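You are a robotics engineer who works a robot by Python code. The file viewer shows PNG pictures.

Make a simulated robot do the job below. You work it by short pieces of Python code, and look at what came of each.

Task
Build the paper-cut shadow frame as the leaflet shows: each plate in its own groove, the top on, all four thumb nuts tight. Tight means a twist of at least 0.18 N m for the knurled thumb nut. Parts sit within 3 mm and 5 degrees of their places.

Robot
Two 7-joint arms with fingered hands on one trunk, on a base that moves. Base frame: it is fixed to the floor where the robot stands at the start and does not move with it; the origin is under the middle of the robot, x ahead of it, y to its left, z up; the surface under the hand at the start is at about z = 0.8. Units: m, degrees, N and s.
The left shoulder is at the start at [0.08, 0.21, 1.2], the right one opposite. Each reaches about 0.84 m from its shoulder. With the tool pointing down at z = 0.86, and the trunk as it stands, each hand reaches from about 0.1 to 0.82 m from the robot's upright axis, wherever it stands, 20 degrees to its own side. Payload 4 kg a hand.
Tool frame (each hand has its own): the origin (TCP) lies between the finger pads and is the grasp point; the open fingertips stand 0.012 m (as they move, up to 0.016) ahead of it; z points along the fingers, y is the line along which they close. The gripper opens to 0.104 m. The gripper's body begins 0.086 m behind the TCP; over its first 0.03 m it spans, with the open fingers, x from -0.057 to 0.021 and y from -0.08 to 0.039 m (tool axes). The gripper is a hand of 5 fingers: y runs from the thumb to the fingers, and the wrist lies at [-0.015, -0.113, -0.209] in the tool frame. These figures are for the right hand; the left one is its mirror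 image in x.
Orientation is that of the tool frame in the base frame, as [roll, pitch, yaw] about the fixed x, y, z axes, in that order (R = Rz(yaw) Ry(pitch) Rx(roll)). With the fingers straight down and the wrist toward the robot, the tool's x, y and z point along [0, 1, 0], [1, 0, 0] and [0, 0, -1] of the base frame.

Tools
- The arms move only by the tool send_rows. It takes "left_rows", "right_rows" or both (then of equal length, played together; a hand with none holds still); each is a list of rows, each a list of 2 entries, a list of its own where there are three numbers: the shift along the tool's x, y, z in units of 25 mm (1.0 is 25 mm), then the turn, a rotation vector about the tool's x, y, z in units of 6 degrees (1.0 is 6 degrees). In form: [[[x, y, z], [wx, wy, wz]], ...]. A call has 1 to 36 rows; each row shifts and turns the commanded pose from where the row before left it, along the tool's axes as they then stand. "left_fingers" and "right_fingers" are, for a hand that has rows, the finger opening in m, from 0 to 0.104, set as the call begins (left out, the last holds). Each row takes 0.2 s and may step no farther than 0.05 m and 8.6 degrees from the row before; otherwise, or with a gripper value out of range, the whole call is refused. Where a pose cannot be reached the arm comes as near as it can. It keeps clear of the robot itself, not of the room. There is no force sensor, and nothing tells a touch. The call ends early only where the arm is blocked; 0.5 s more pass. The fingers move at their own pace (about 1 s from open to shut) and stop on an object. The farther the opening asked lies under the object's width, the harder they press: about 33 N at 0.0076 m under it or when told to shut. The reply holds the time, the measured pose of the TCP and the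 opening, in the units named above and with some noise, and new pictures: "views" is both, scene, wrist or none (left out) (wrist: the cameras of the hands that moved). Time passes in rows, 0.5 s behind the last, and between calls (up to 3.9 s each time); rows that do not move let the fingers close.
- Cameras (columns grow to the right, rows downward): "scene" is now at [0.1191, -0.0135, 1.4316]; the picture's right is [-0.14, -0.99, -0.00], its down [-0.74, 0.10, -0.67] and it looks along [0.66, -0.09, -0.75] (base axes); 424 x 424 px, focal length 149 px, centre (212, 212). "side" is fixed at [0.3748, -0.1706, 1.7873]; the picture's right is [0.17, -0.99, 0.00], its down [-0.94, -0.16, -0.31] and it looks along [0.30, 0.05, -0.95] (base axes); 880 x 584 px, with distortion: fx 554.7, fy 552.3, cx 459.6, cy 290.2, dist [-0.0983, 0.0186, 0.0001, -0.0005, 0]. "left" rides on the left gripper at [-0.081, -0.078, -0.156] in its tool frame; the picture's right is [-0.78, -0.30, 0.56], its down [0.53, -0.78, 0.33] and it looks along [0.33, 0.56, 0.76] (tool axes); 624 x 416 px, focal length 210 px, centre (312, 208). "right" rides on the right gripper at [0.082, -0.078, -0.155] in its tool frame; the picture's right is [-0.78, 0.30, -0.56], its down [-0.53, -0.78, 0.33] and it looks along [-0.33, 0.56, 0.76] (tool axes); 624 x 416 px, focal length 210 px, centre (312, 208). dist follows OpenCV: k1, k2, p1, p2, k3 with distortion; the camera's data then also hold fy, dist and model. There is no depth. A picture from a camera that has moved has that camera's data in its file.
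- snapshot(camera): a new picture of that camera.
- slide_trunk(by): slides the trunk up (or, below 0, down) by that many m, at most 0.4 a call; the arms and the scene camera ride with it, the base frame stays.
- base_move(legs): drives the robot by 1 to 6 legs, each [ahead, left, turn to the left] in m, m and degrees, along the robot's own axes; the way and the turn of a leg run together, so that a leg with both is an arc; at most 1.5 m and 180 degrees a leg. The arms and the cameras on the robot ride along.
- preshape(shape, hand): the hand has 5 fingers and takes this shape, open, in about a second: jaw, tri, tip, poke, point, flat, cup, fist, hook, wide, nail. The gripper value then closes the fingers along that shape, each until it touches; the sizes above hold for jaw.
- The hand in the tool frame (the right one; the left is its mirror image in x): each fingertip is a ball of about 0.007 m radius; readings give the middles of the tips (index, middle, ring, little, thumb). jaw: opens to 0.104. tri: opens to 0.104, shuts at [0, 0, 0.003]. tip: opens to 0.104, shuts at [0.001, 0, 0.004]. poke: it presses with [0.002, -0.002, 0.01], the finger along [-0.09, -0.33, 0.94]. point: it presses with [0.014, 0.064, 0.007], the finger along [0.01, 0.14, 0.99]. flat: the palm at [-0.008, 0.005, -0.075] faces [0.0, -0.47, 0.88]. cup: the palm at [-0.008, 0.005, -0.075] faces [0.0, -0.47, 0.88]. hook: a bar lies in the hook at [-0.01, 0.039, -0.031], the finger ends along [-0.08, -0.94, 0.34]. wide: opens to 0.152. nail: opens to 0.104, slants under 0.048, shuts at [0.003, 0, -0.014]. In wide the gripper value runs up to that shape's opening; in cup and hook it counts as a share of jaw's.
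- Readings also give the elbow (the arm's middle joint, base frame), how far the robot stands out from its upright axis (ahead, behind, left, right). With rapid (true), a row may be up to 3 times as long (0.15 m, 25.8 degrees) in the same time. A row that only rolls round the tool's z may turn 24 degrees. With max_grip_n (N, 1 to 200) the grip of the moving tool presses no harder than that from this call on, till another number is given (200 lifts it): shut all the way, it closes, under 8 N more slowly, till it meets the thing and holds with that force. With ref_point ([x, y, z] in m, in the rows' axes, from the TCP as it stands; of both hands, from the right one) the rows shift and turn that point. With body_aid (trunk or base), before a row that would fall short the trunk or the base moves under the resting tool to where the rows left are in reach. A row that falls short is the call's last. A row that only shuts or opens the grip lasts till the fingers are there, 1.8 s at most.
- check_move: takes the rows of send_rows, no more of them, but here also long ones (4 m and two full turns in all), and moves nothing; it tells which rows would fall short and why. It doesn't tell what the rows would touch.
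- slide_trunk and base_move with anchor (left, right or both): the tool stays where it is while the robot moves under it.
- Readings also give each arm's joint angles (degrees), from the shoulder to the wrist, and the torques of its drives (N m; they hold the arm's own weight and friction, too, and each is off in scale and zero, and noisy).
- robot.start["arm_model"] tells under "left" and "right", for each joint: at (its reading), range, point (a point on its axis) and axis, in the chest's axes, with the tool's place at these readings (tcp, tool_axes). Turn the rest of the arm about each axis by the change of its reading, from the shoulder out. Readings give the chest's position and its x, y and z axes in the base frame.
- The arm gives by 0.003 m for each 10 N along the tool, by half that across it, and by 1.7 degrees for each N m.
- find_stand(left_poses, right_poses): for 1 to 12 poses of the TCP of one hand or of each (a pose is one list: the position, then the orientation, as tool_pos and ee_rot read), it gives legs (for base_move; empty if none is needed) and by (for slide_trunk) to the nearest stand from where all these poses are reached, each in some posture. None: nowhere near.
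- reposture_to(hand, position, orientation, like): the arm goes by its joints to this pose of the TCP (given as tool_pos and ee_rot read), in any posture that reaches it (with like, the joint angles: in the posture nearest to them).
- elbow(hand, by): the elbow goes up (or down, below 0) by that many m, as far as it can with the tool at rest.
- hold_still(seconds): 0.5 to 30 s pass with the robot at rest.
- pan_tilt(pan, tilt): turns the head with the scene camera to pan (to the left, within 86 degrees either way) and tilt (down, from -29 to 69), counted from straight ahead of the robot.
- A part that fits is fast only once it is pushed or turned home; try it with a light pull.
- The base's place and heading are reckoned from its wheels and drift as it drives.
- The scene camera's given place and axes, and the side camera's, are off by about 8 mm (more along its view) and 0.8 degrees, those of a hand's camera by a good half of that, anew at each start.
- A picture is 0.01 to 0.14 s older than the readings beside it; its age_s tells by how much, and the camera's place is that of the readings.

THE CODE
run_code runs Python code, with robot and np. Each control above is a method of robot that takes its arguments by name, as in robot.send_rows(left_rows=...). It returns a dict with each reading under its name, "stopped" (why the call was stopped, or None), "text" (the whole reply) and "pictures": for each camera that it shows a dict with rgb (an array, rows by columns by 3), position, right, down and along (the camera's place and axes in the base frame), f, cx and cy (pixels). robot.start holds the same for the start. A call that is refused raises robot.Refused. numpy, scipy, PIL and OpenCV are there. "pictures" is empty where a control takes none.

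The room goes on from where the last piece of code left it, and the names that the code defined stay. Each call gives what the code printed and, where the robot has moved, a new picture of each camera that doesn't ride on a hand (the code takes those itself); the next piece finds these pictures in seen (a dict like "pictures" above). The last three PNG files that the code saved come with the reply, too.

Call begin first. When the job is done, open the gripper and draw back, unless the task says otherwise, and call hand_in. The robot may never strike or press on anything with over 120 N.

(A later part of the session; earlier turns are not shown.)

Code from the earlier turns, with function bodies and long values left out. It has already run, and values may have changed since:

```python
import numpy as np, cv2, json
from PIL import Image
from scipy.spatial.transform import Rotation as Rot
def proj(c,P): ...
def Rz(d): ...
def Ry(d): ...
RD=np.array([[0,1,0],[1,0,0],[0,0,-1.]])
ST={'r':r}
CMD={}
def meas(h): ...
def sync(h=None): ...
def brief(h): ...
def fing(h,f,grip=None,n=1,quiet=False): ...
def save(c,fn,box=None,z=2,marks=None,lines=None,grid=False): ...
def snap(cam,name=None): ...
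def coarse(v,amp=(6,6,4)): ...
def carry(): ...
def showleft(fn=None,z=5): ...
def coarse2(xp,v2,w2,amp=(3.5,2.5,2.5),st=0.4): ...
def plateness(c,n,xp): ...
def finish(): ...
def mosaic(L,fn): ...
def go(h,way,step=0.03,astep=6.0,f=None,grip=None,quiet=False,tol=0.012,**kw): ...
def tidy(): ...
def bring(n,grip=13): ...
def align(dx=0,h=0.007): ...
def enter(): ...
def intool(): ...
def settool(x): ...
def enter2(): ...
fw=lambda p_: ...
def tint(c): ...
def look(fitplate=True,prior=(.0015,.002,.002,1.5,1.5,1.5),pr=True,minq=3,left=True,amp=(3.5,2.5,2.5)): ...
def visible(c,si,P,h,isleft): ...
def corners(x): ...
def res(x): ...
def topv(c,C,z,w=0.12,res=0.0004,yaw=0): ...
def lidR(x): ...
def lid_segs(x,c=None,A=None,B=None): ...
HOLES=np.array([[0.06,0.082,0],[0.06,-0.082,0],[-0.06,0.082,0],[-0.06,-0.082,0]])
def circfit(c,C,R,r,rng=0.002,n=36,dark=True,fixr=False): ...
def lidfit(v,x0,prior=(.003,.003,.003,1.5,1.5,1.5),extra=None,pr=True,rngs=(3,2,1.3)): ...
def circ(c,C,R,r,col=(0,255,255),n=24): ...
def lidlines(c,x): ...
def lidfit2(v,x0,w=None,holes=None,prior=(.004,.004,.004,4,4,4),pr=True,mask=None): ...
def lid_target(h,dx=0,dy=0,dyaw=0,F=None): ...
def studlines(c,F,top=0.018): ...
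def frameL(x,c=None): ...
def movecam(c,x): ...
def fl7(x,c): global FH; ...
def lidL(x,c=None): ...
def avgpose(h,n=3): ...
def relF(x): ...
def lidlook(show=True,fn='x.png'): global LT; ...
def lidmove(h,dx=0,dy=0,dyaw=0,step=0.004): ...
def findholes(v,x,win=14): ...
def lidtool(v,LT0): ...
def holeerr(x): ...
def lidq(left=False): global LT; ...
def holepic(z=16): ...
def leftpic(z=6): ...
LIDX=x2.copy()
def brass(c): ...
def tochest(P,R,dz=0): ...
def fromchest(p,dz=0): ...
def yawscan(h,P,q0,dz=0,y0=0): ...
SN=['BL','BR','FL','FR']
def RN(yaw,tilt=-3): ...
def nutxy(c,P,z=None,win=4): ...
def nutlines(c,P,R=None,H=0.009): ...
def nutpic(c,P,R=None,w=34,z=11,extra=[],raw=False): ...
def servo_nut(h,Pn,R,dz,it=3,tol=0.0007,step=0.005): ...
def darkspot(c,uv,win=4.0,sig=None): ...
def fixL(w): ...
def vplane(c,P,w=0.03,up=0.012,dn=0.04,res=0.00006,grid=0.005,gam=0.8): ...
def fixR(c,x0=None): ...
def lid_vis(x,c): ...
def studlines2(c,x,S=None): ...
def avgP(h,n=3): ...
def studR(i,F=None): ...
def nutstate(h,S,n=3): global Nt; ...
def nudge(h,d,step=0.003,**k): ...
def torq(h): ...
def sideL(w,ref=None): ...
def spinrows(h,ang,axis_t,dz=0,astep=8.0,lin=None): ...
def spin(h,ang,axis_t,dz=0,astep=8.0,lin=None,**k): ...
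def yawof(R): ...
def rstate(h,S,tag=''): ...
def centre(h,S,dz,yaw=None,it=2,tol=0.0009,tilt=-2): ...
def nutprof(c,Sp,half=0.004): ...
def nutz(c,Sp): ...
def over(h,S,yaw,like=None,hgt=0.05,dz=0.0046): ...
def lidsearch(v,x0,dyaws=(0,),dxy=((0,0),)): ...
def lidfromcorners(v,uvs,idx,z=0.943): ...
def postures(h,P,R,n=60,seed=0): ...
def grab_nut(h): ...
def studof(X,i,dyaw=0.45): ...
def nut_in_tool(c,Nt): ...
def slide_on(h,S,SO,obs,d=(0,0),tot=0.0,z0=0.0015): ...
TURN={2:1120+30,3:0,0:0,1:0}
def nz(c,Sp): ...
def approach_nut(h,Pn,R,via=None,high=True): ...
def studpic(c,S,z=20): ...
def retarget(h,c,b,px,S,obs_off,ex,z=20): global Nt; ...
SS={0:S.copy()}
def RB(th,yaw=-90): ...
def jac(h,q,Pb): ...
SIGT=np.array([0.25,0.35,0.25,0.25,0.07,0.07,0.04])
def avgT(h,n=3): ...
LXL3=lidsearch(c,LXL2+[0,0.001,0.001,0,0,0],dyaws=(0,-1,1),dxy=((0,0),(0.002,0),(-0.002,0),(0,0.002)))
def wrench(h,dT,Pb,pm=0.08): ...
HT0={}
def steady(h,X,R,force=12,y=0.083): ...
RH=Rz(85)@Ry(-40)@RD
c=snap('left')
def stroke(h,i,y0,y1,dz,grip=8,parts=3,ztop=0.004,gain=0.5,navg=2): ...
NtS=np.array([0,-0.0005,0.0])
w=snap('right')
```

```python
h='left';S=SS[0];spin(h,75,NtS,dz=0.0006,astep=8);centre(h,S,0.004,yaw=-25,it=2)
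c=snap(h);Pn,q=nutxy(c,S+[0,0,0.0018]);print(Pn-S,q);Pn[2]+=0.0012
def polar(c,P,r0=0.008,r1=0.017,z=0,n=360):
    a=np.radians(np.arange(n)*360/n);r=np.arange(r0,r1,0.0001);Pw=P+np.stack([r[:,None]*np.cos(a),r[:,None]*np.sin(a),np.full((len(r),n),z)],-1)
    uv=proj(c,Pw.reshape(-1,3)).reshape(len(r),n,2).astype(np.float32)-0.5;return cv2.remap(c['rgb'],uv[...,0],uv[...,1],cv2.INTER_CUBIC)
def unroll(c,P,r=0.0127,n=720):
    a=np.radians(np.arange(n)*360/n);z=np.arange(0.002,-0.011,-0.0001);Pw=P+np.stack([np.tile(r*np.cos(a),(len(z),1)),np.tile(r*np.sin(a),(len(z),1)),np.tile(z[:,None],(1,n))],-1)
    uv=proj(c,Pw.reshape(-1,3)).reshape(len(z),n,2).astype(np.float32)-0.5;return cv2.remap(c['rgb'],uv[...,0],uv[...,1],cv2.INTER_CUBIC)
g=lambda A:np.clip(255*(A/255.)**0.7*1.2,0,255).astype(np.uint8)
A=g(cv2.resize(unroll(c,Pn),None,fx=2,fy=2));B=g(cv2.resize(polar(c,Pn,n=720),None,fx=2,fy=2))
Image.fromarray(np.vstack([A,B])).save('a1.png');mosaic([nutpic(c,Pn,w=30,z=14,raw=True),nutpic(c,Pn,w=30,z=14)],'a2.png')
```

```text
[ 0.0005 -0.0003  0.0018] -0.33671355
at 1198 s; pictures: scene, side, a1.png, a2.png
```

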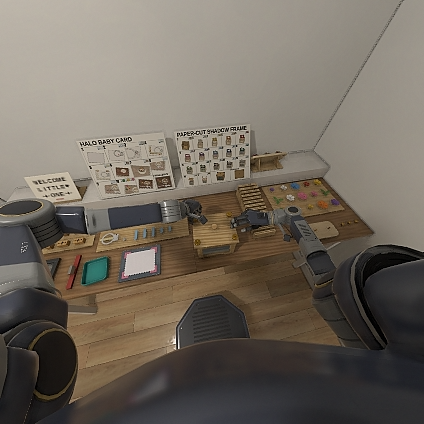

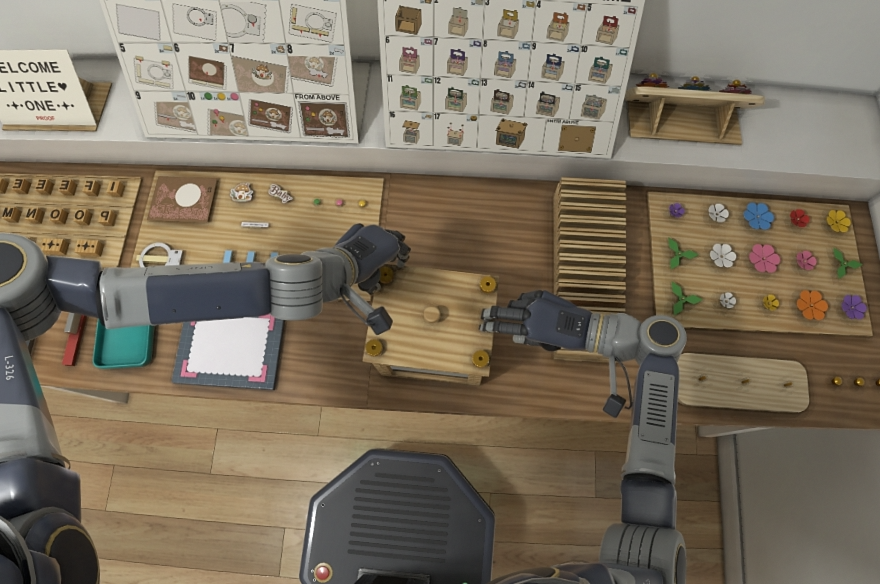

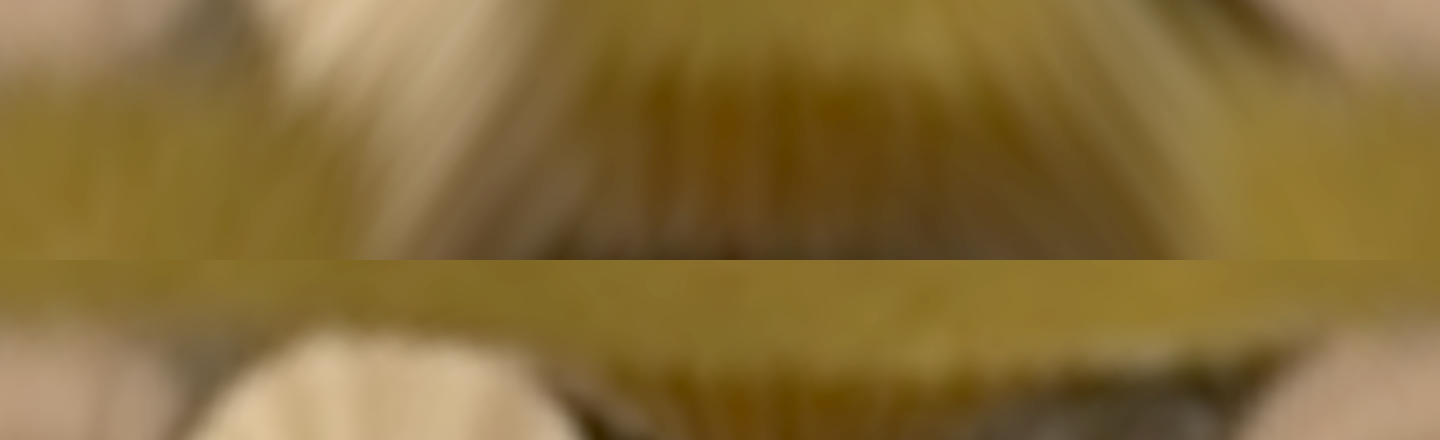

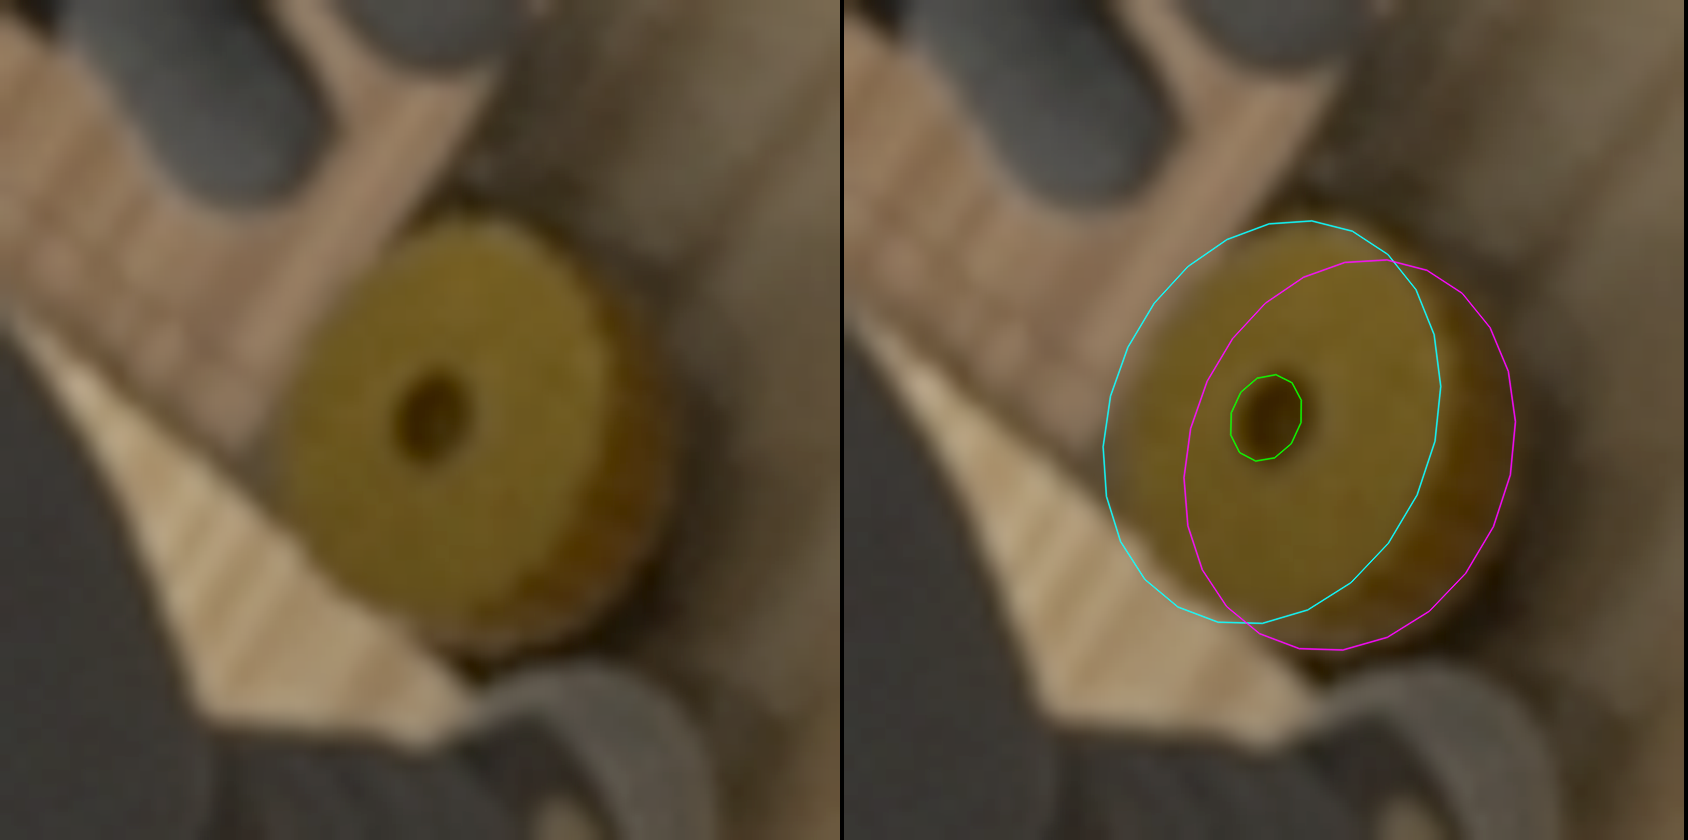

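```python
def tighten(h,i,y0,n=8,da=6,grip=20,Mmax=0.45,dz=0.004,base=True):
    S=SS[i];a=y0-yawof(CMD[h][1])
    if abs(a)>1: spin(h,a,NtS,astep=8)
    centre(h,S,dz,yaw=y0,it=1);c=snap(h);Pn,q=nutxy(c,S+[0,0,0.0022]);S[:2]+=0.6*np.clip((Pn-S)[:2],-.003,.003);centre(h,S,dz,yaw=y0,it=2)
    Tb=[avgT(h,2)[0]]
    for k in range(2): spin(h,-n*da/2,NtS,astep=6);Tb.append(avgT(h,2)[0])
    spin(h,n*da,NtS,astep=8);centre(h,S,dz,yaw=y0,it=2);Tb=np.array(Tb);T0=avgT(h,2)[0]
    pf=np.polyfit([0,n/2,n],Tb,2);bl=lambda k:pf[0]*k*k+pf[1]*k+pf[2]
    fing(h,0.0,grip=grip,n=2,quiet=True);out=[];F=np.zeros(3)
    for k in range(n+1):
        if k: spin(h,-da,NtS,astep=6,lin=-np.clip(F,-6,6)*0.00012)
        dT=torq(h)-bl(k);w,sd=wrench(h,dT,S);F=w[:3];P,R=meas(h);t=np.array(ST['r'][h+'_fingertips'])[[0,1,4]]*1000;out.append(w[5])
        print(k*da,'dT7 %.2f'%dT[6],'F',w[:3].round(1),'M',w[3:].round(2),'lag %.1f'%(yawof(R)-yawof(CMD[h][1])),'e',((P+R@NtS-S)*1000).round(1),'tips',t.round(0).astype(int).tolist())
        if -w[5]>Mmax: break
    Tg=avgT(h,3)[0];fing(h,0.040,n=1,quiet=True);To=avgT(h,3)[0];w,sd=wrench(h,Tg-To,S);TURN[i]+=k*da
    print('held at the end: dT7 %.2f'%(Tg-To)[6],'F',w[:3].round(1),'Mz %.2f±%.2f'%(w[5],sd[5]));return out,w[5]
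tighten('left',0,-20)
```

```text
0 dT7 0.01 F [-0.1  0.2 -1.4] M [ 0.01 -0.07  0.04] lag -0.7 e [ 1.3 -1.4  5. ] tips [[-8, 12, 4], [9, 13, 2], [0, -20, 2]]
6 dT7 -0.09 F [-2.8  1.8  2.4] M [ 0.   -0.02 -0.07] lag -0.2 e [ 1.3 -0.4  5.4] tips [[-8, 13, 4], [9, 12, 3], [-2, -20, 3]]
12 dT7 -0.11 F [-0.9  1.6 -0.1] M [-0.   -0.04 -0.08] lag -0.3 e [ 0.8 -0.4  5.7] tips [[-8, 13, 4], [10, 12, 3], [-1, -18, 3]]
18 dT7 -0.13 F [-0.5  0.4 -1.9] M [-0.01  0.01 -0.15] lag -0.3 e [ 0.7 -0.4  5.6] tips [[-10, 13, 4], [10, 12, 3], [-1, -18, 3]]
24 dT7 -0.04 F [-1.8 -1.5 -0.3] M [ 0.02 -0.03 -0.14] lag 0.1 e [2.1 0.2 5.8] tips [[-10, 13, 4], [9, 11, 3], [-2, -19, 3]]
30 dT7 -0.10 F [-0.4 -1.9 -0.8] M [-0.04  0.04 -0.22] lag -0.0 e [2.1 0.1 5.7] tips [[-11, 13, 5], [9, 11, 3], [-1, -19, 2]]
36 dT7 -0.16 F [0.4 0.3 1.6] M [ 0.01  0.03 -0.2 ] lag -0.3 e [1.9 0.3 5.8] tips [[-11, 13, 5], [9, 11, 3], [-1, -18, 2]]
42 dT7 -0.14 F [-1.   0.6 -1. ] M [-0.04 -0.04 -0.15] lag -0.3 e [1.8 0.6 5.2] tips [[-9, 15, 5], [10, 11, 3], [-1, -18, 2]]
48 dT7 -0.08 F [-0.8 -0.  -2.1] M [ 0.02 -0.05 -0.08] lag 0.1 e [2.  0.5 5.3] tips [[-10, 13, 5], [10, 11, 3], [-1, -18, 2]]
held at the end: dT7 -0.14 F [-0.9  0.4 -2.7] Mz -0.15±0.07
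at 1217 s; pictures: scene, side
```

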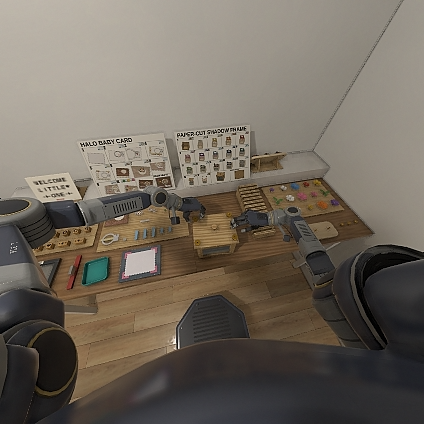

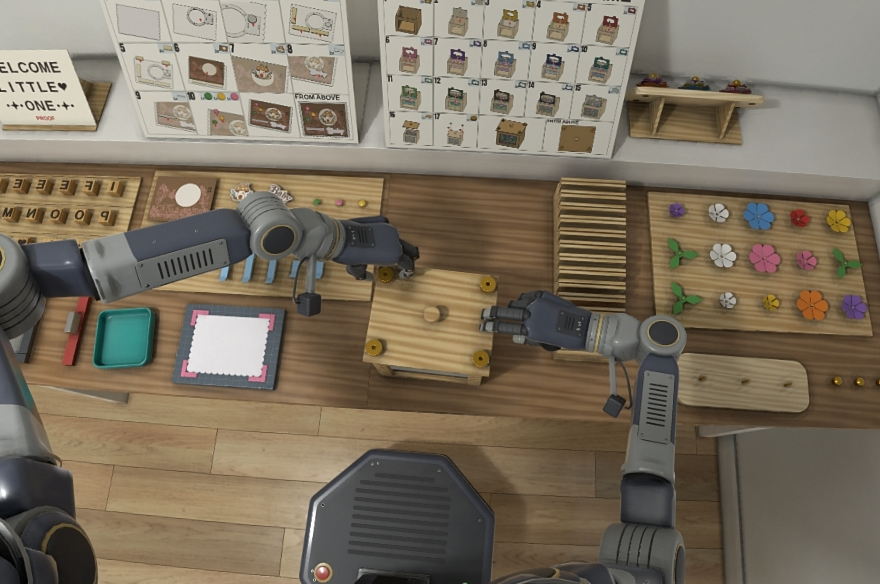

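```python
def centre(h,S,dz,yaw=None,it=2,tol=0.0009,tilt=-2):
    for k in range(it):
        P,R=avgP(h,2);Rd=RN(yawof(R) if yaw is None else yaw,tilt);d=S+[0,0,dz]-Rd@NtS-P
        if np.linalg.norm(d)<tol and np.degrees(Rot.from_matrix(Rd@R.T).magnitude())<0.8: break
        assert np.linalg.norm(d)<0.008
        Pc,Rc=CMD[h];go(h,[(Pc+d*(0.9 if np.linalg.norm(d)>0.002 else 0.7),Rd@R.T@Rc)],step=0.003,quiet=True)
tighten('left',0,-15,n=10,grip=35,dz=0.003)
```

```text
0 dT7 0.02 F [ 1.1 -0.3  0.5] M [-0.02  0.04 -0.02] lag -0.4 e [-0.7  1.5  3.1] tips [[-9, 15, 3], [9, 13, 4], [0, -17, 2]]
6 dT7 0.03 F [ 0.5 -0.9  3.3] M [ 0.01 -0.01 -0.05] lag -0.5 e [-0.2  1.1  2.4] tips [[-9, 15, 4], [8, 13, 3], [-2, -17, 2]]
12 dT7 0.08 F [-2.6 -3.4  0.5] M [ 0.02 -0.   -0.07] lag 0.3 e [1.2 4.4 3. ] tips [[-11, 14, 4], [6, 12, 4], [-5, -16, 2]]
18 dT7 0.03 F [-2.2 -1.4  1.5] M [ 0.08 -0.06 -0.01] lag -0.1 e [1.2 4.3 2.9] tips [[-11, 14, 4], [9, 11, 3], [-6, -15, 2]]
24 dT7 -0.05 F [-1.9 -2.9 -0.6] M [-0.    0.02 -0.21] lag 0.1 e [1.2 3.2 2.4] tips [[-12, 14, 3], [8, 12, 3], [-6, -15, 2]]
30 dT7 -0.16 F [ 2.  -3.  -2.4] M [-0.    0.02 -0.26] lag -0.1 e [-0.7  1.2  2.4] tips [[-12, 14, 3], [11, 10, 1], [-6, -15, 3]]
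36 dT7 -0.31 F [ 6.2 -1.7 -1.3] M [ 0.01  0.03 -0.27] lag 0.2 e [-2.2  0.9  1.1] tips [[-10, 13, 4], [15, 8, 2], [-4, -14, 1]]
42 dT7 -0.11 F [-2.  -1.3 -0.5] M [-0.02 -0.01 -0.24] lag 0.2 e [2.2 1.4 2.6] tips [[-3, 17, 4], [8, 12, 3], [-3, -16, 3]]
48 dT7 -0.24 F [-1.5 -0.  -0.6] M [-0.04 -0.06 -0.32] lag 0.3 e [1.3 1.8 1.1] tips [[0, 17, 2], [12, 11, 3], [-2, -16, 2]]
54 dT7 -0.19 F [-2.6 -0.1 -0.7] M [-0.08 -0.03 -0.29] lag 0.1 e [1.7 1.8 1.1] tips [[-1, 17, 3], [12, 11, 3], [-3, -16, 2]]
60 dT7 -0.13 F [-5.6 -1.7 -0.3] M [-0.1  -0.02 -0.41] lag 0.2 e [2.8 2.  3.4] tips [[-11, 16, 4], [9, 12, 4], [-1, -16, 3]]
held at the end: dT7 -0.16 F [-4.3 -1.5  0.6] Mz -0.41±0.07
at 1244 s; pictures: scene, side
```

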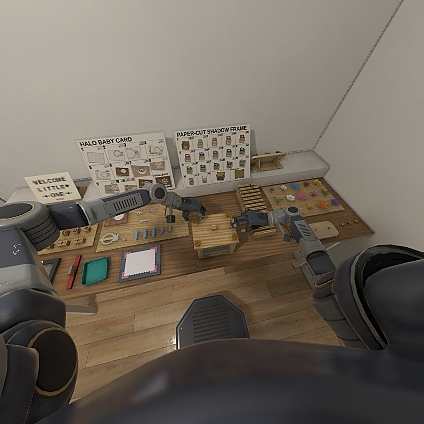

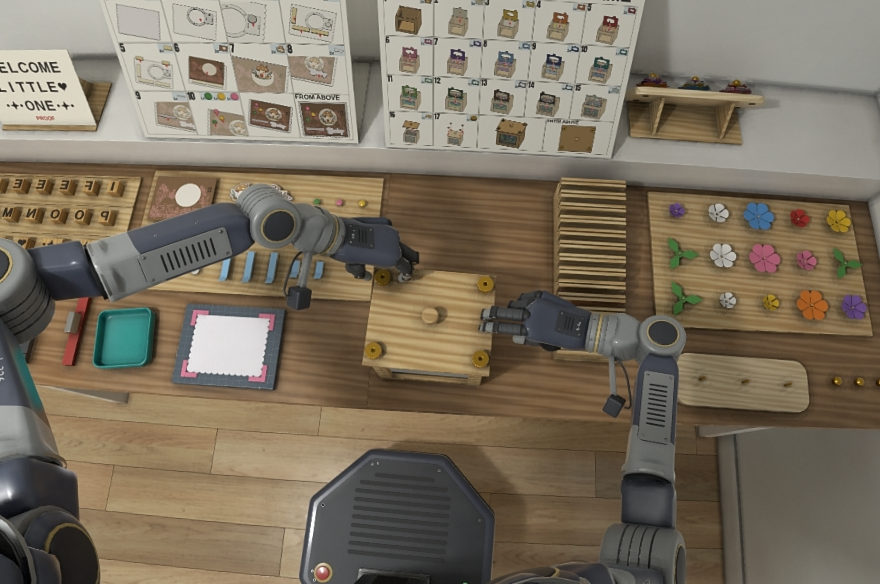

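```python
def recentre(h,i,y0,dz,n=2):
    S=SS[i]
    for k in range(n):
        c=snap(h);Pn,q=nutxy(c,S+[0,0,0.0022],win=7);off=(Pn-S)[:2];print('  seen',(off*1000).round(1),round(float(q),2))
        if q<-0.1: S[:2]+=(0.9 if k==0 else 0.5)*np.clip(off,-.006,.006)
        centre(h,S,dz,yaw=y0,it=1)
def tighten(h,i,y0,n=7,da=6,grip=35,Mmax=0.5,dz=0.003,kf=0.00005):
    S=SS[i];nudge(h,[0,0,0.002]);recentre(h,i,None,dz+0.002,1);a=y0-yawof(CMD[h][1])
    if abs(a)>1: spin(h,a,NtS,astep=8)
    recentre(h,i,y0,dz+0.002,2)
    Tb=[avgT(h,2)[0]]
    for k in range(2): spin(h,-n*da/2,NtS,astep=6);Tb.append(avgT(h,2)[0])
    spin(h,n*da,NtS,astep=8);centre(h,S,dz,yaw=y0,it=2);Tb=np.array(Tb)
    pf=np.polyfit([0,n/2,n],Tb,2);bl=lambda k:pf[0]*k*k+pf[1]*k+pf[2]
    fing(h,0.0,grip=grip,n=2,quiet=True);out=[];F=np.zeros(3)
    for k in range(n+1):
        if k: spin(h,-da,NtS,astep=4,lin=-np.clip(F,-6,6)*kf)
        dT=torq(h)-bl(k);w,sd=wrench(h,dT,S);F=w[:3];P,R=meas(h);t=np.array(ST['r'][h+'_fingertips'])[[0,1,4]]*1000;out.append(w[5])
        print(k*da,'dT7 %.2f'%dT[6],'F',w[:3].round(1),'M',w[3:].round(2),'lag %.1f'%(yawof(R)-yawof(CMD[h][1])),'e',((P+R@NtS-S)*1000).round(1),'tips',t.round(0).astype(int).tolist())
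        if -w[5]>Mmax: break
    Tg=avgT(h,3)[0];fing(h,0.040,n=1,quiet=True);To=avgT(h,3)[0];w,sd=wrench(h,Tg-To,S);TURN[i]+=k*da
    print('held at the end: dT7 %.2f'%(Tg-To)[6],'F',w[:3].round(1),'Mz %.2f±%.2f'%(w[5],sd[5]));return out,w[5]
_=tighten('left',0,-25)
```

```text
seen [-5.8  2.4] -0.23
  seen [-0.9  0.9] -0.4
  seen [ 1.5 -0.4] -0.36
0 dT7 0.05 F [ 0.8 -1.5  0.5] M [-0.   -0.01 -0.02] lag -0.6 e [0.3 0.4 1.3] tips [[-11, 12, 4], [7, 13, 3], [-1, -16, 3]]
6 dT7 0.09 F [-1.9 -4.8  2.2] M [ 0.09 -0.05 -0.08] lag 0.2 e [2.9 5.6 2.6] tips [[-7, 16, 4], [7, 10, 2], [-6, -16, 2]]
12 dT7 -0.07 F [ 0.7 -3.6  0.3] M [ 0.01  0.03 -0.23] lag 0.3 e [-0.5  3.5  1.9] tips [[-7, 16, 4], [10, 10, 2], [-4, -16, 3]]
18 dT7 -0.25 F [ 1.3 -3.7 -1.3] M [ 0.04 -0.   -0.42] lag 0.5 e [-0.7  3.9  1.8] tips [[-7, 18, 4], [10, 10, 2], [-5, -16, 2]]
24 dT7 -0.23 F [-1.4  6.2 -4.7] M [-0.18  0.   -0.13] lag -0.6 e [ 0.4 -4.7  4. ] tips [[-6, 1, 0], [13, 3, -2], [3, 18, -12]]
30 dT7 -0.08 F [ -2.4   2.3 -13.6] M [-0.18 -0.07  0.06] lag -0.1 e [ 4.6 -4.3  4.7] tips [[-8, -1, -2], [9, -1, -2], [-4, 21, -14]]
36 dT7 -0.19 F [ -1.9   3.6 -11. ] M [-0.11 -0.06  0.01] lag -0.4 e [ 3.2 -3.9  6.6] tips [[-9, 1, 0], [9, -6, -6], [-3, 21, -12]]
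42 dT7 -0.43 F [ 3.8  7.3 -9.4] M [ 0.03 -0.06 -0.04] lag -0.4 e [-1.6 -7.8  6.1] tips [[-4, -1, -1], [10, -8, -7], [1, 22, -14]]
held at the end: dT7 -0.01 F [ 3.  -1.   6.9] Mz -0.08±0.07
at 1270 s; pictures: scene, side
```

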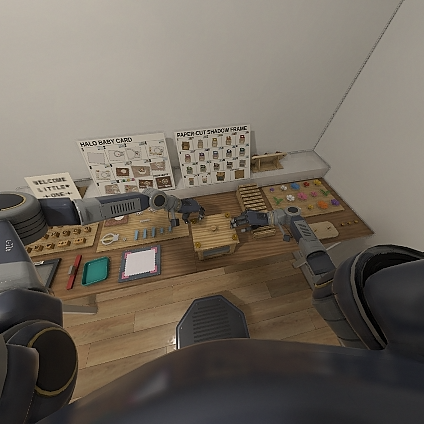

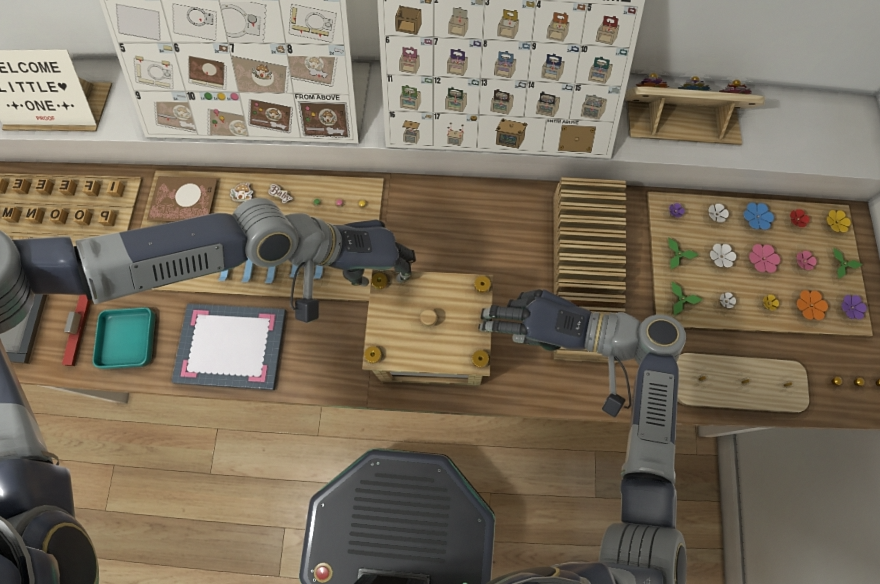

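```python
import inspect
r=robot.hold_still(seconds=0.5)
print(r['text'])
```

```text
time: 1270.3
left_tool_pos: [0.6458, -0.0059, 0.9541]
left_ee_rot: [177.7, 0.0, 23.4]
left_gripper_width: 0.041
left_shape: tri
left_fingertips: [[-0.009, 0.0273, 0.0036], [0.0088, 0.0271, 0.0041], [0.025, -0.0076, -0.0557], [0.0355, -0.0087, -0.0622], [-0.0004, -0.028, 0.0033]]
left_joint angles: [27.2, 82.8, -115.6, 81.3, 106.7, -26.9, -29.9]
left_joint torques: [-0.24, 15.67, 6.5, 0.01, 0.31, 0.46, 0.1]
left_elbow: [0.4598, 0.3349, 1.2909]
right_tool_pos: [0.6001, -0.2084, 0.927]
right_ee_rot: [138.7, 0.6, 174.9]
right_gripper_width: 0.0593
right_shape: tri
right_fingertips: [[0.0092, 0.0374, 0.0035], [-0.007, 0.0367, 0.0039], [-0.0253, -0.0076, -0.0562], [-0.0359, -0.0072, -0.0624], [-0.0004, -0.0381, 0.0032]]
right_joint angles: [71.1, 34.3, -73.6, 61.5, 112.5, -87.5, -105.2]
right_joint torques: [0.97, 7.38, -0.14, 0.45, -2.5, -0.25, 0.05]
right_elbow: [0.2975, -0.4154, 1.0721]
trunk travel left (down, up): [-0.695, 0.145]
robot x, y, heading: [0.1506, -0.0505, 4.7]
stands out: [0.561, 0.27, 0.437, 0.46]
chest position: [0.1558, -0.0524, 1.3208]
chest axes: [[0.9968, 0.0804, -0.0018], [-0.0804, 0.9968, -0.0001], [0.0018, 0.0002, 1.0]]
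head pan, tilt: [-10.0, 54.9]
at 1270 s; pictures: scene, side
```

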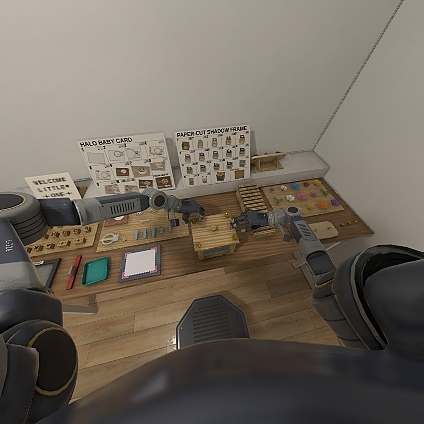

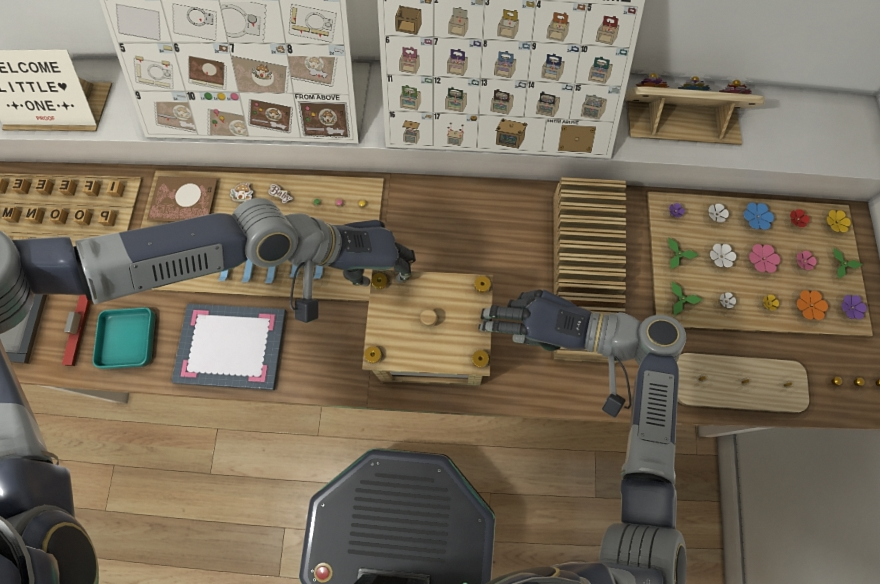

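```python
c=snap('left'); save(c,'l.png')
print(SS,TURN,HOLES, HT0.keys())
```

```text
{0: array([ 0.6468, -0.0063,  0.9535]), 1: array([ 0.6626, -0.1757,  0.9535]), 2: array([ 0.5351, -0.0174,  0.9535]), 3: array([ 0.5431, -0.1809,  0.9535])} {2: 1150, 3: 200, 0: 1499, 1: 56} [[ 0.06   0.082  0.   ]
 [ 0.06  -0.082  0.   ]
 [-0.06   0.082  0.   ]
 [-0.06  -0.082  0.   ]] dict_keys(['right'])
at 1270 s; pictures: l.png
```

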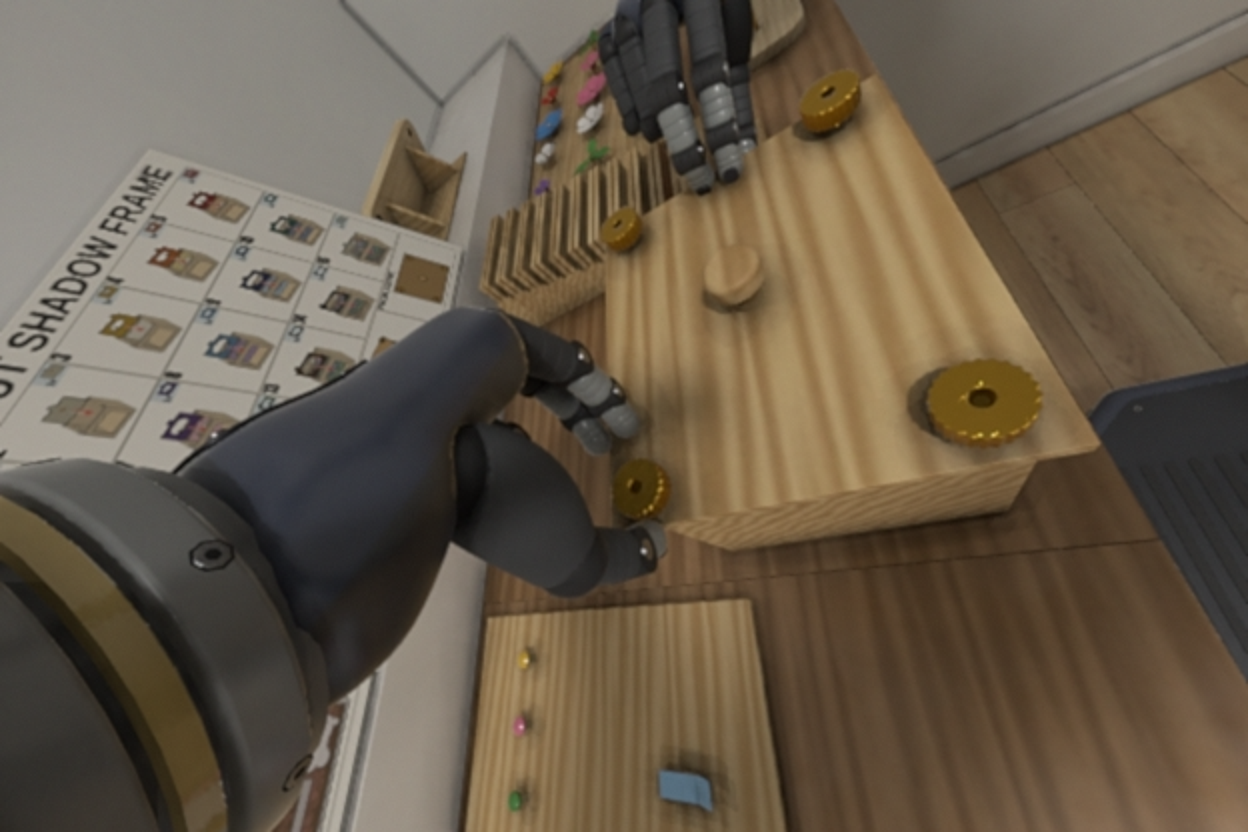

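```python
sync('left')
fing('left',0.05,n=1)
nudge('left',[0,0,0.008],0.004);nudge('left',[0,0,0.045],0.015)
print(brief('left'))
c=snap('left');save(c,'l.png')
print(NtS, LIDX)
```

```text
left t=1270.9 P=[ 0.6458 -0.0063  0.9541] e=[177.7, -0.1, 23.3] err(mm)=[-0.2 -0.3 -0.2] [ 0.  -0.1 -0.1] w=0.0487 q=[27.1, 82.8, -115.6, 81.3, 106.7, -26.9, -29.9] chest z=1.3208 [[-0.0101, 0.0316, 0.0045], [0.0094, 0.0319, 0.0037], [0.025, -0.0076, -0.0557], [0.0355, -0.0087, -0.0622], [0.0003, -0.0329, 0.0025]]
left t=1272.9 P=[ 0.6477 -0.0074  1.0074] e=[177.7, -0.1, 23.3] err(mm)=[ 1.7 -1.4  0.1] [ 0.  -0.1 -0.1] w=0.0488 q=[28.2, 89.9, -112.6, 85.4, 109.6, -30.4, -26.8] chest z=1.3216
[ 0.     -0.0005  0.    ] [ 0.6032 -0.0948  0.9425  3.8258 -0.2699 -0.2327]
at 1273 s; pictures: scene, side, l.png
```

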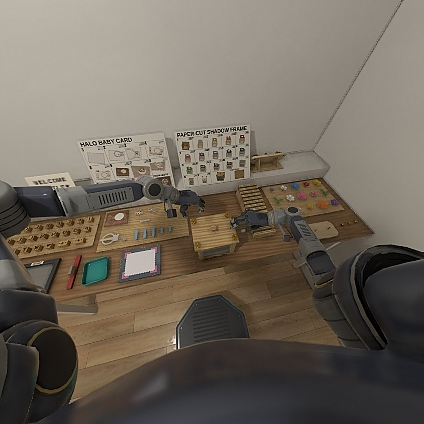

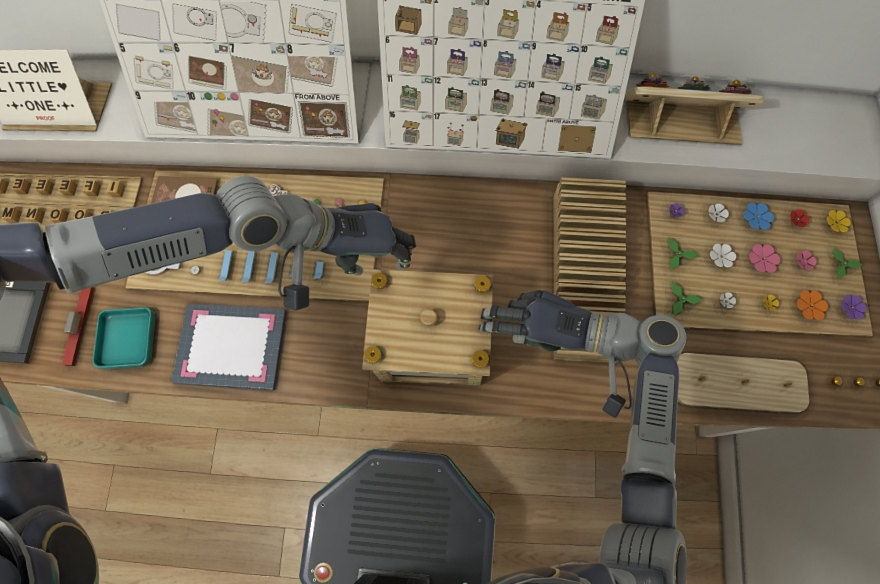

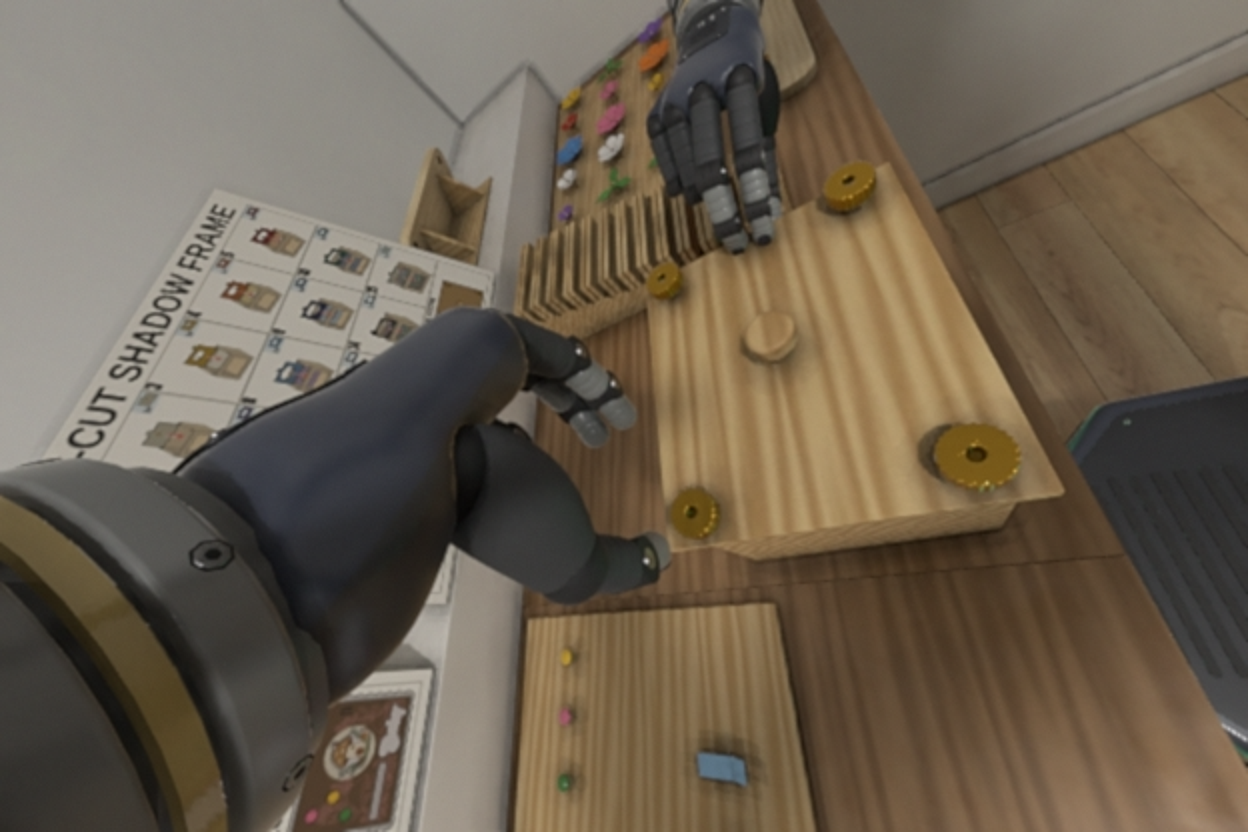

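```python
X=lidsearch(c,[0.593,-0.094,0.9435,6,0,0],dyaws=(-2,0,2),dxy=((0,0),(0.004,0),(-0.004,0),(0,0.004),(0,-0.004)))
for i in range(4):
    S=studof(X,i);Pn,q=nutxy(c,S+[0,0,0.0025],win=6);print(i,S.round(4),Pn.round(4),round(float(q),2))
save(c,'l.png',(290,60,560,300),z=4,lines=lidlines(c,X))
```

```text
lid [ 0.5909 -0.0921  0.9431  7.0142  0.0012  0.0005] 58 73
0 [ 0.6397 -0.003   0.9531] [ 0.6392 -0.0026  0.9556] -0.26
1 [ 0.6611 -0.1656  0.9531] [ 0.6626 -0.1683  0.9556] -0.11
2 [ 0.5208 -0.0186  0.9531] [ 0.5199 -0.0182  0.9556] -0.28
3 [ 0.5421 -0.1812  0.9531] [ 0.5421 -0.1838  0.9556] -0.26
at 1273 s; pictures: l.png
```

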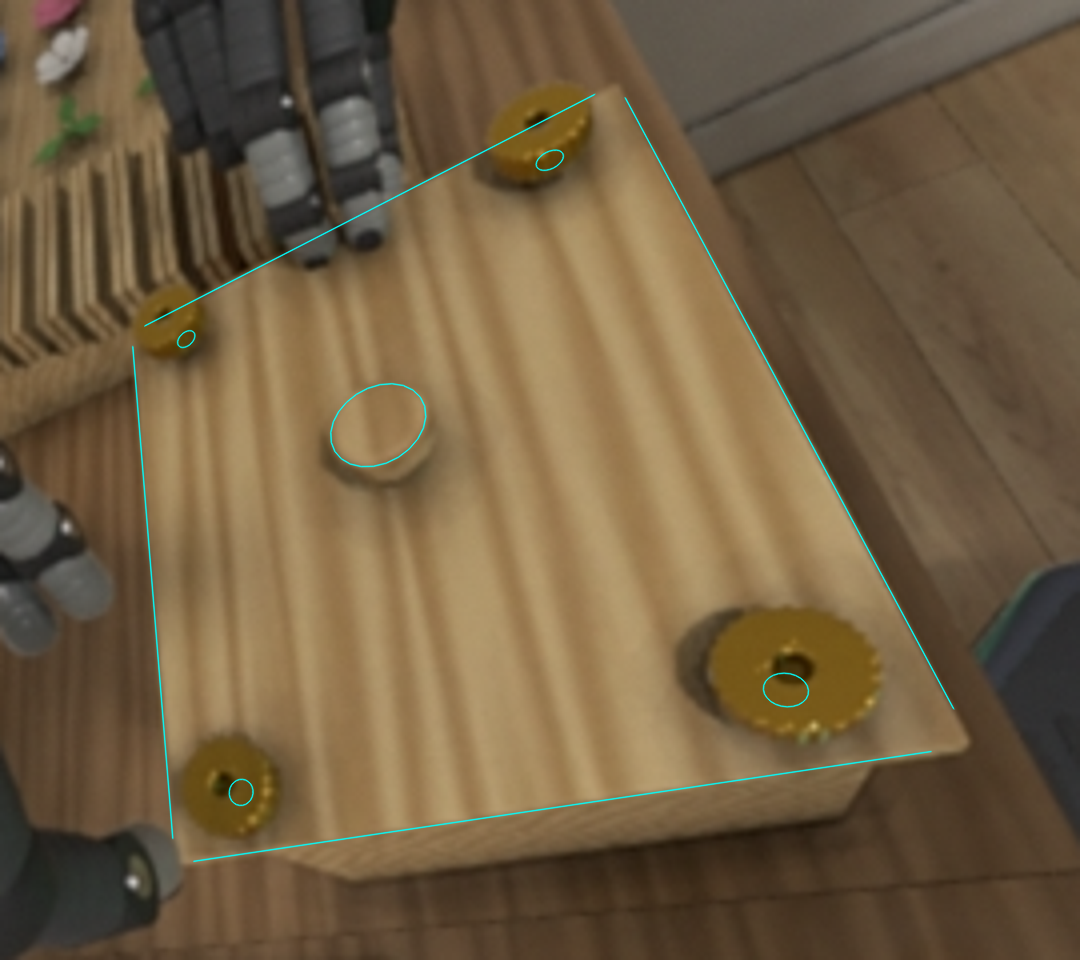

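```python
SS[0]=np.array([0.6393,-0.0028,0.9535]);SS[2]=np.array([0.5202,-0.0183,0.9535])
XL=X.copy()
R=RN(-30,-2)
go('left',[(SS[2]+[0,0,0.055]-R@NtS,R)],step=0.025)
fing('left',0.042,quiet=True)
over('left',SS[2],-30,dz=0.0046)
rstate('left',SS[2])
c=snap('left');Pn,q=nutxy(c,SS[2]+[0,0,0.0022],win=7);print((Pn-SS[2])*1000,q)
save(c,'l.png',(230,150,430,330),z=5)
```

```text
left t=1274.8 P=[ 0.522  -0.0188  1.0105] e=[177.9, 0.1, 59.9] err(mm)=[ 1.4 -0.3  2. ] [-0.1 -0.  -0.1] w=0.0488 q=[28.5, 84.4, -114.2, 121.8, 31.3, -59.5, 79.7] chest z=1.32
 yaw -29.9/-29.7 e [-0.3 -1.6  7.1] w 0.0416 tips [[-9.0, 27.7], [9.5, 28.1], [-0.3, -28.7]] q [28, 76, -121, 117, 21, -58, 82] T [-0.73  0.02  0.1 ]
[ 1.1207 -0.0042  2.2   ] -0.37098384
at 1279 s; pictures: scene, side, l.png
```

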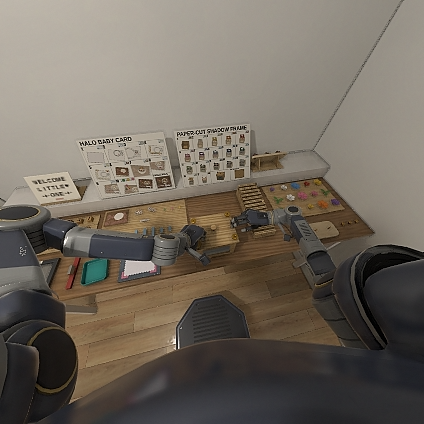

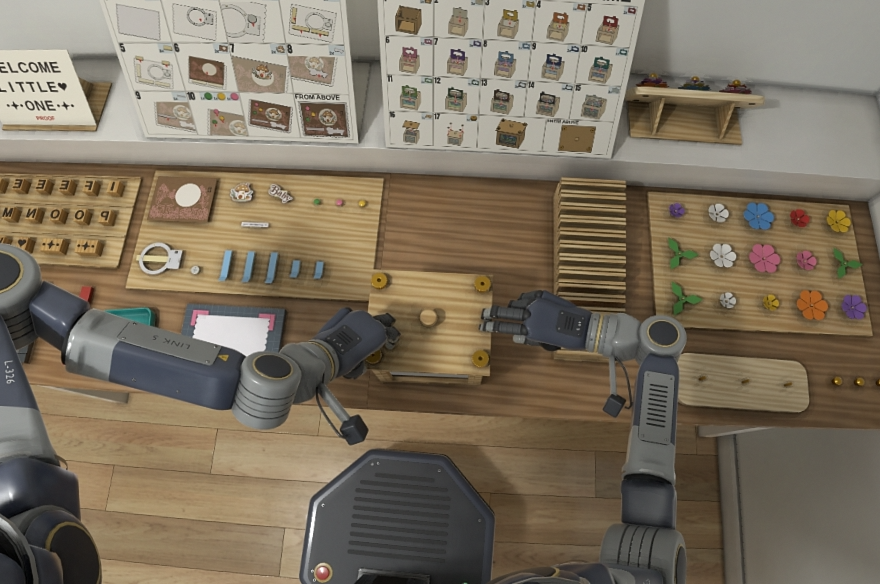

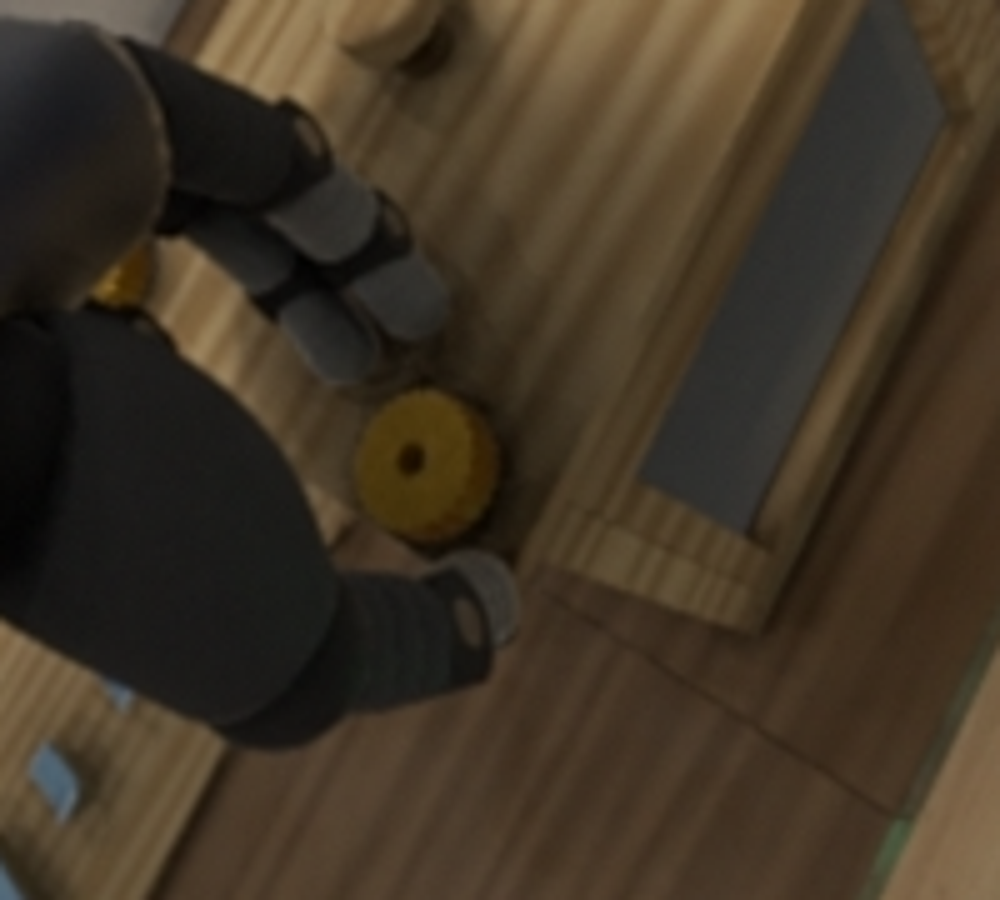

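```python
def tighten2(h,i,y0,n=10,da=4,grip=32,Mmax=0.33,dz=0.0022,kf=0.00004,pre=True):
    S=SS[i]
    recentre(h,i,None,dz+0.002,1);a=y0-yawof(CMD[h][1])
    if abs(a)>1: spin(h,a,NtS,astep=8)
    recentre(h,i,y0,dz+0.002,2)
    Tb=[avgT(h,2)[0]]
    for k in range(2): spin(h,-n*da/2,NtS,astep=6);Tb.append(avgT(h,2)[0])
    spin(h,n*da,NtS,astep=8);centre(h,S,dz,yaw=y0,it=2);Tb=np.array(Tb)
    pf=np.polyfit([0,n/2,n],Tb,2);bl=lambda k:pf[0]*k*k+pf[1]*k+pf[2]
    fing(h,0.0,grip=grip,n=2,quiet=True);out=[];F=np.zeros(3);t0=None;over_=0
    for k in range(n+1):
        if k: spin(h,-da,NtS,astep=4,lin=-np.clip(F,-6,6)*kf*np.array([1,1,0.3]))
        dT=torq(h)-bl(k);w,sd=wrench(h,dT,S);F=w[:3];P,R=meas(h);t=np.array(ST['r'][h+'_fingertips'])[[0,1,4]]*1000;out.append(w[5])
        if t0 is None: t0=t.copy()
        print(k*da,'dT7 %.2f'%dT[6],'F',w[:3].round(1),'M',w[3:].round(2),'lag %.1f'%(yawof(R)-yawof(CMD[h][1])),'e',((P+R@NtS-S)*1000).round(1),'tips',t.round(0).astype(int).tolist())
        if k and -w[5]>Mmax: over_+=1
        if over_>=2 or -w[5]>Mmax+0.07: print('torque reached');break
        if t[2,1]>-13.5 or abs(t[2,0]-t0[2,0])>8: print('thumb slipping');break
    Tg=avgT(h,3)[0];tt=np.array(ST['r'][h+'_fingertips'])[[0,1,4]]*1000;fing(h,0.042,n=1,quiet=True);To=avgT(h,3)[0];w,sd=wrench(h,Tg-To,S);TURN[i]+=k*da
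    print('held at the end: dT7 %.2f'%(Tg-To)[6],'F',w[:3].round(1),'Mz %.2f±%.2f'%(w[5],sd[5]),tt.round(0).tolist());return out,w[5]
o=tighten2('left',2,-45)
c=snap('left');Pn,q=nutxy(c,SS[2]+[0,0,0.0022],win=7);print((Pn-SS[2])*1000,q)
save(c,'l.png',(230,150,430,330),z=5)
```

```text
seen [1.2 0. ] -0.36
  seen [ 0.  -0.1] -0.3
  seen [0.2 0.9] -0.34
0 dT7 -0.06 F [-1.4  1.9  0.1] M [ 0.01  0.02 -0.03] lag -0.4 e [ 0.2 -0.9  2.8] tips [[-9, 12, 5], [9, 15, 4], [-1, -22, 3]]
4 dT7 -0.09 F [0.7 0.4 0.4] M [ 0.    0.04 -0.09] lag -0.1 e [-1.2 -0.   2.2] tips [[-8, 11, 4], [9, 14, 4], [-2, -18, 2]]
8 dT7 -0.14 F [ 2.9  0.1 -0.5] M [ 0.02 -0.03 -0.08] lag 0.0 e [-1.  -0.4  2.5] tips [[-6, 13, 4], [9, 14, 4], [-2, -19, 3]]
12 dT7 -0.19 F [ 5.9 -0.2  3.3] M [-0.03 -0.   -0.12] lag -0.0 e [-4.7 -1.   3.4] tips [[-9, 3, 2], [12, 15, 5], [0, -16, 2]]
16 dT7 -0.17 F [ 3.5 -0.8  4.4] M [ 0.02 -0.01 -0.16] lag 0.0 e [-1.8  0.5  2.1] tips [[-8, 5, 1], [11, 16, 4], [0, -15, 2]]
20 dT7 -0.17 F [1.2 2.  0.7] M [ 0.03 -0.   -0.12] lag -0.2 e [-2.  -1.9  2.4] tips [[-7, -2, 0], [10, -2, -4], [0, 12, -10]]
thumb slipping
held at the end: dT7 -0.13 F [ 1.3  2.1 -1.4] Mz -0.07±0.07 [[-7.0, -6.0, 0.0], [10.0, -9.0, -4.0], [-2.0, 16.0, -10.0]]
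[1.3158 6.6904 2.2   ] -0.15860629
at 1300 s; pictures: scene, side, l.png
```

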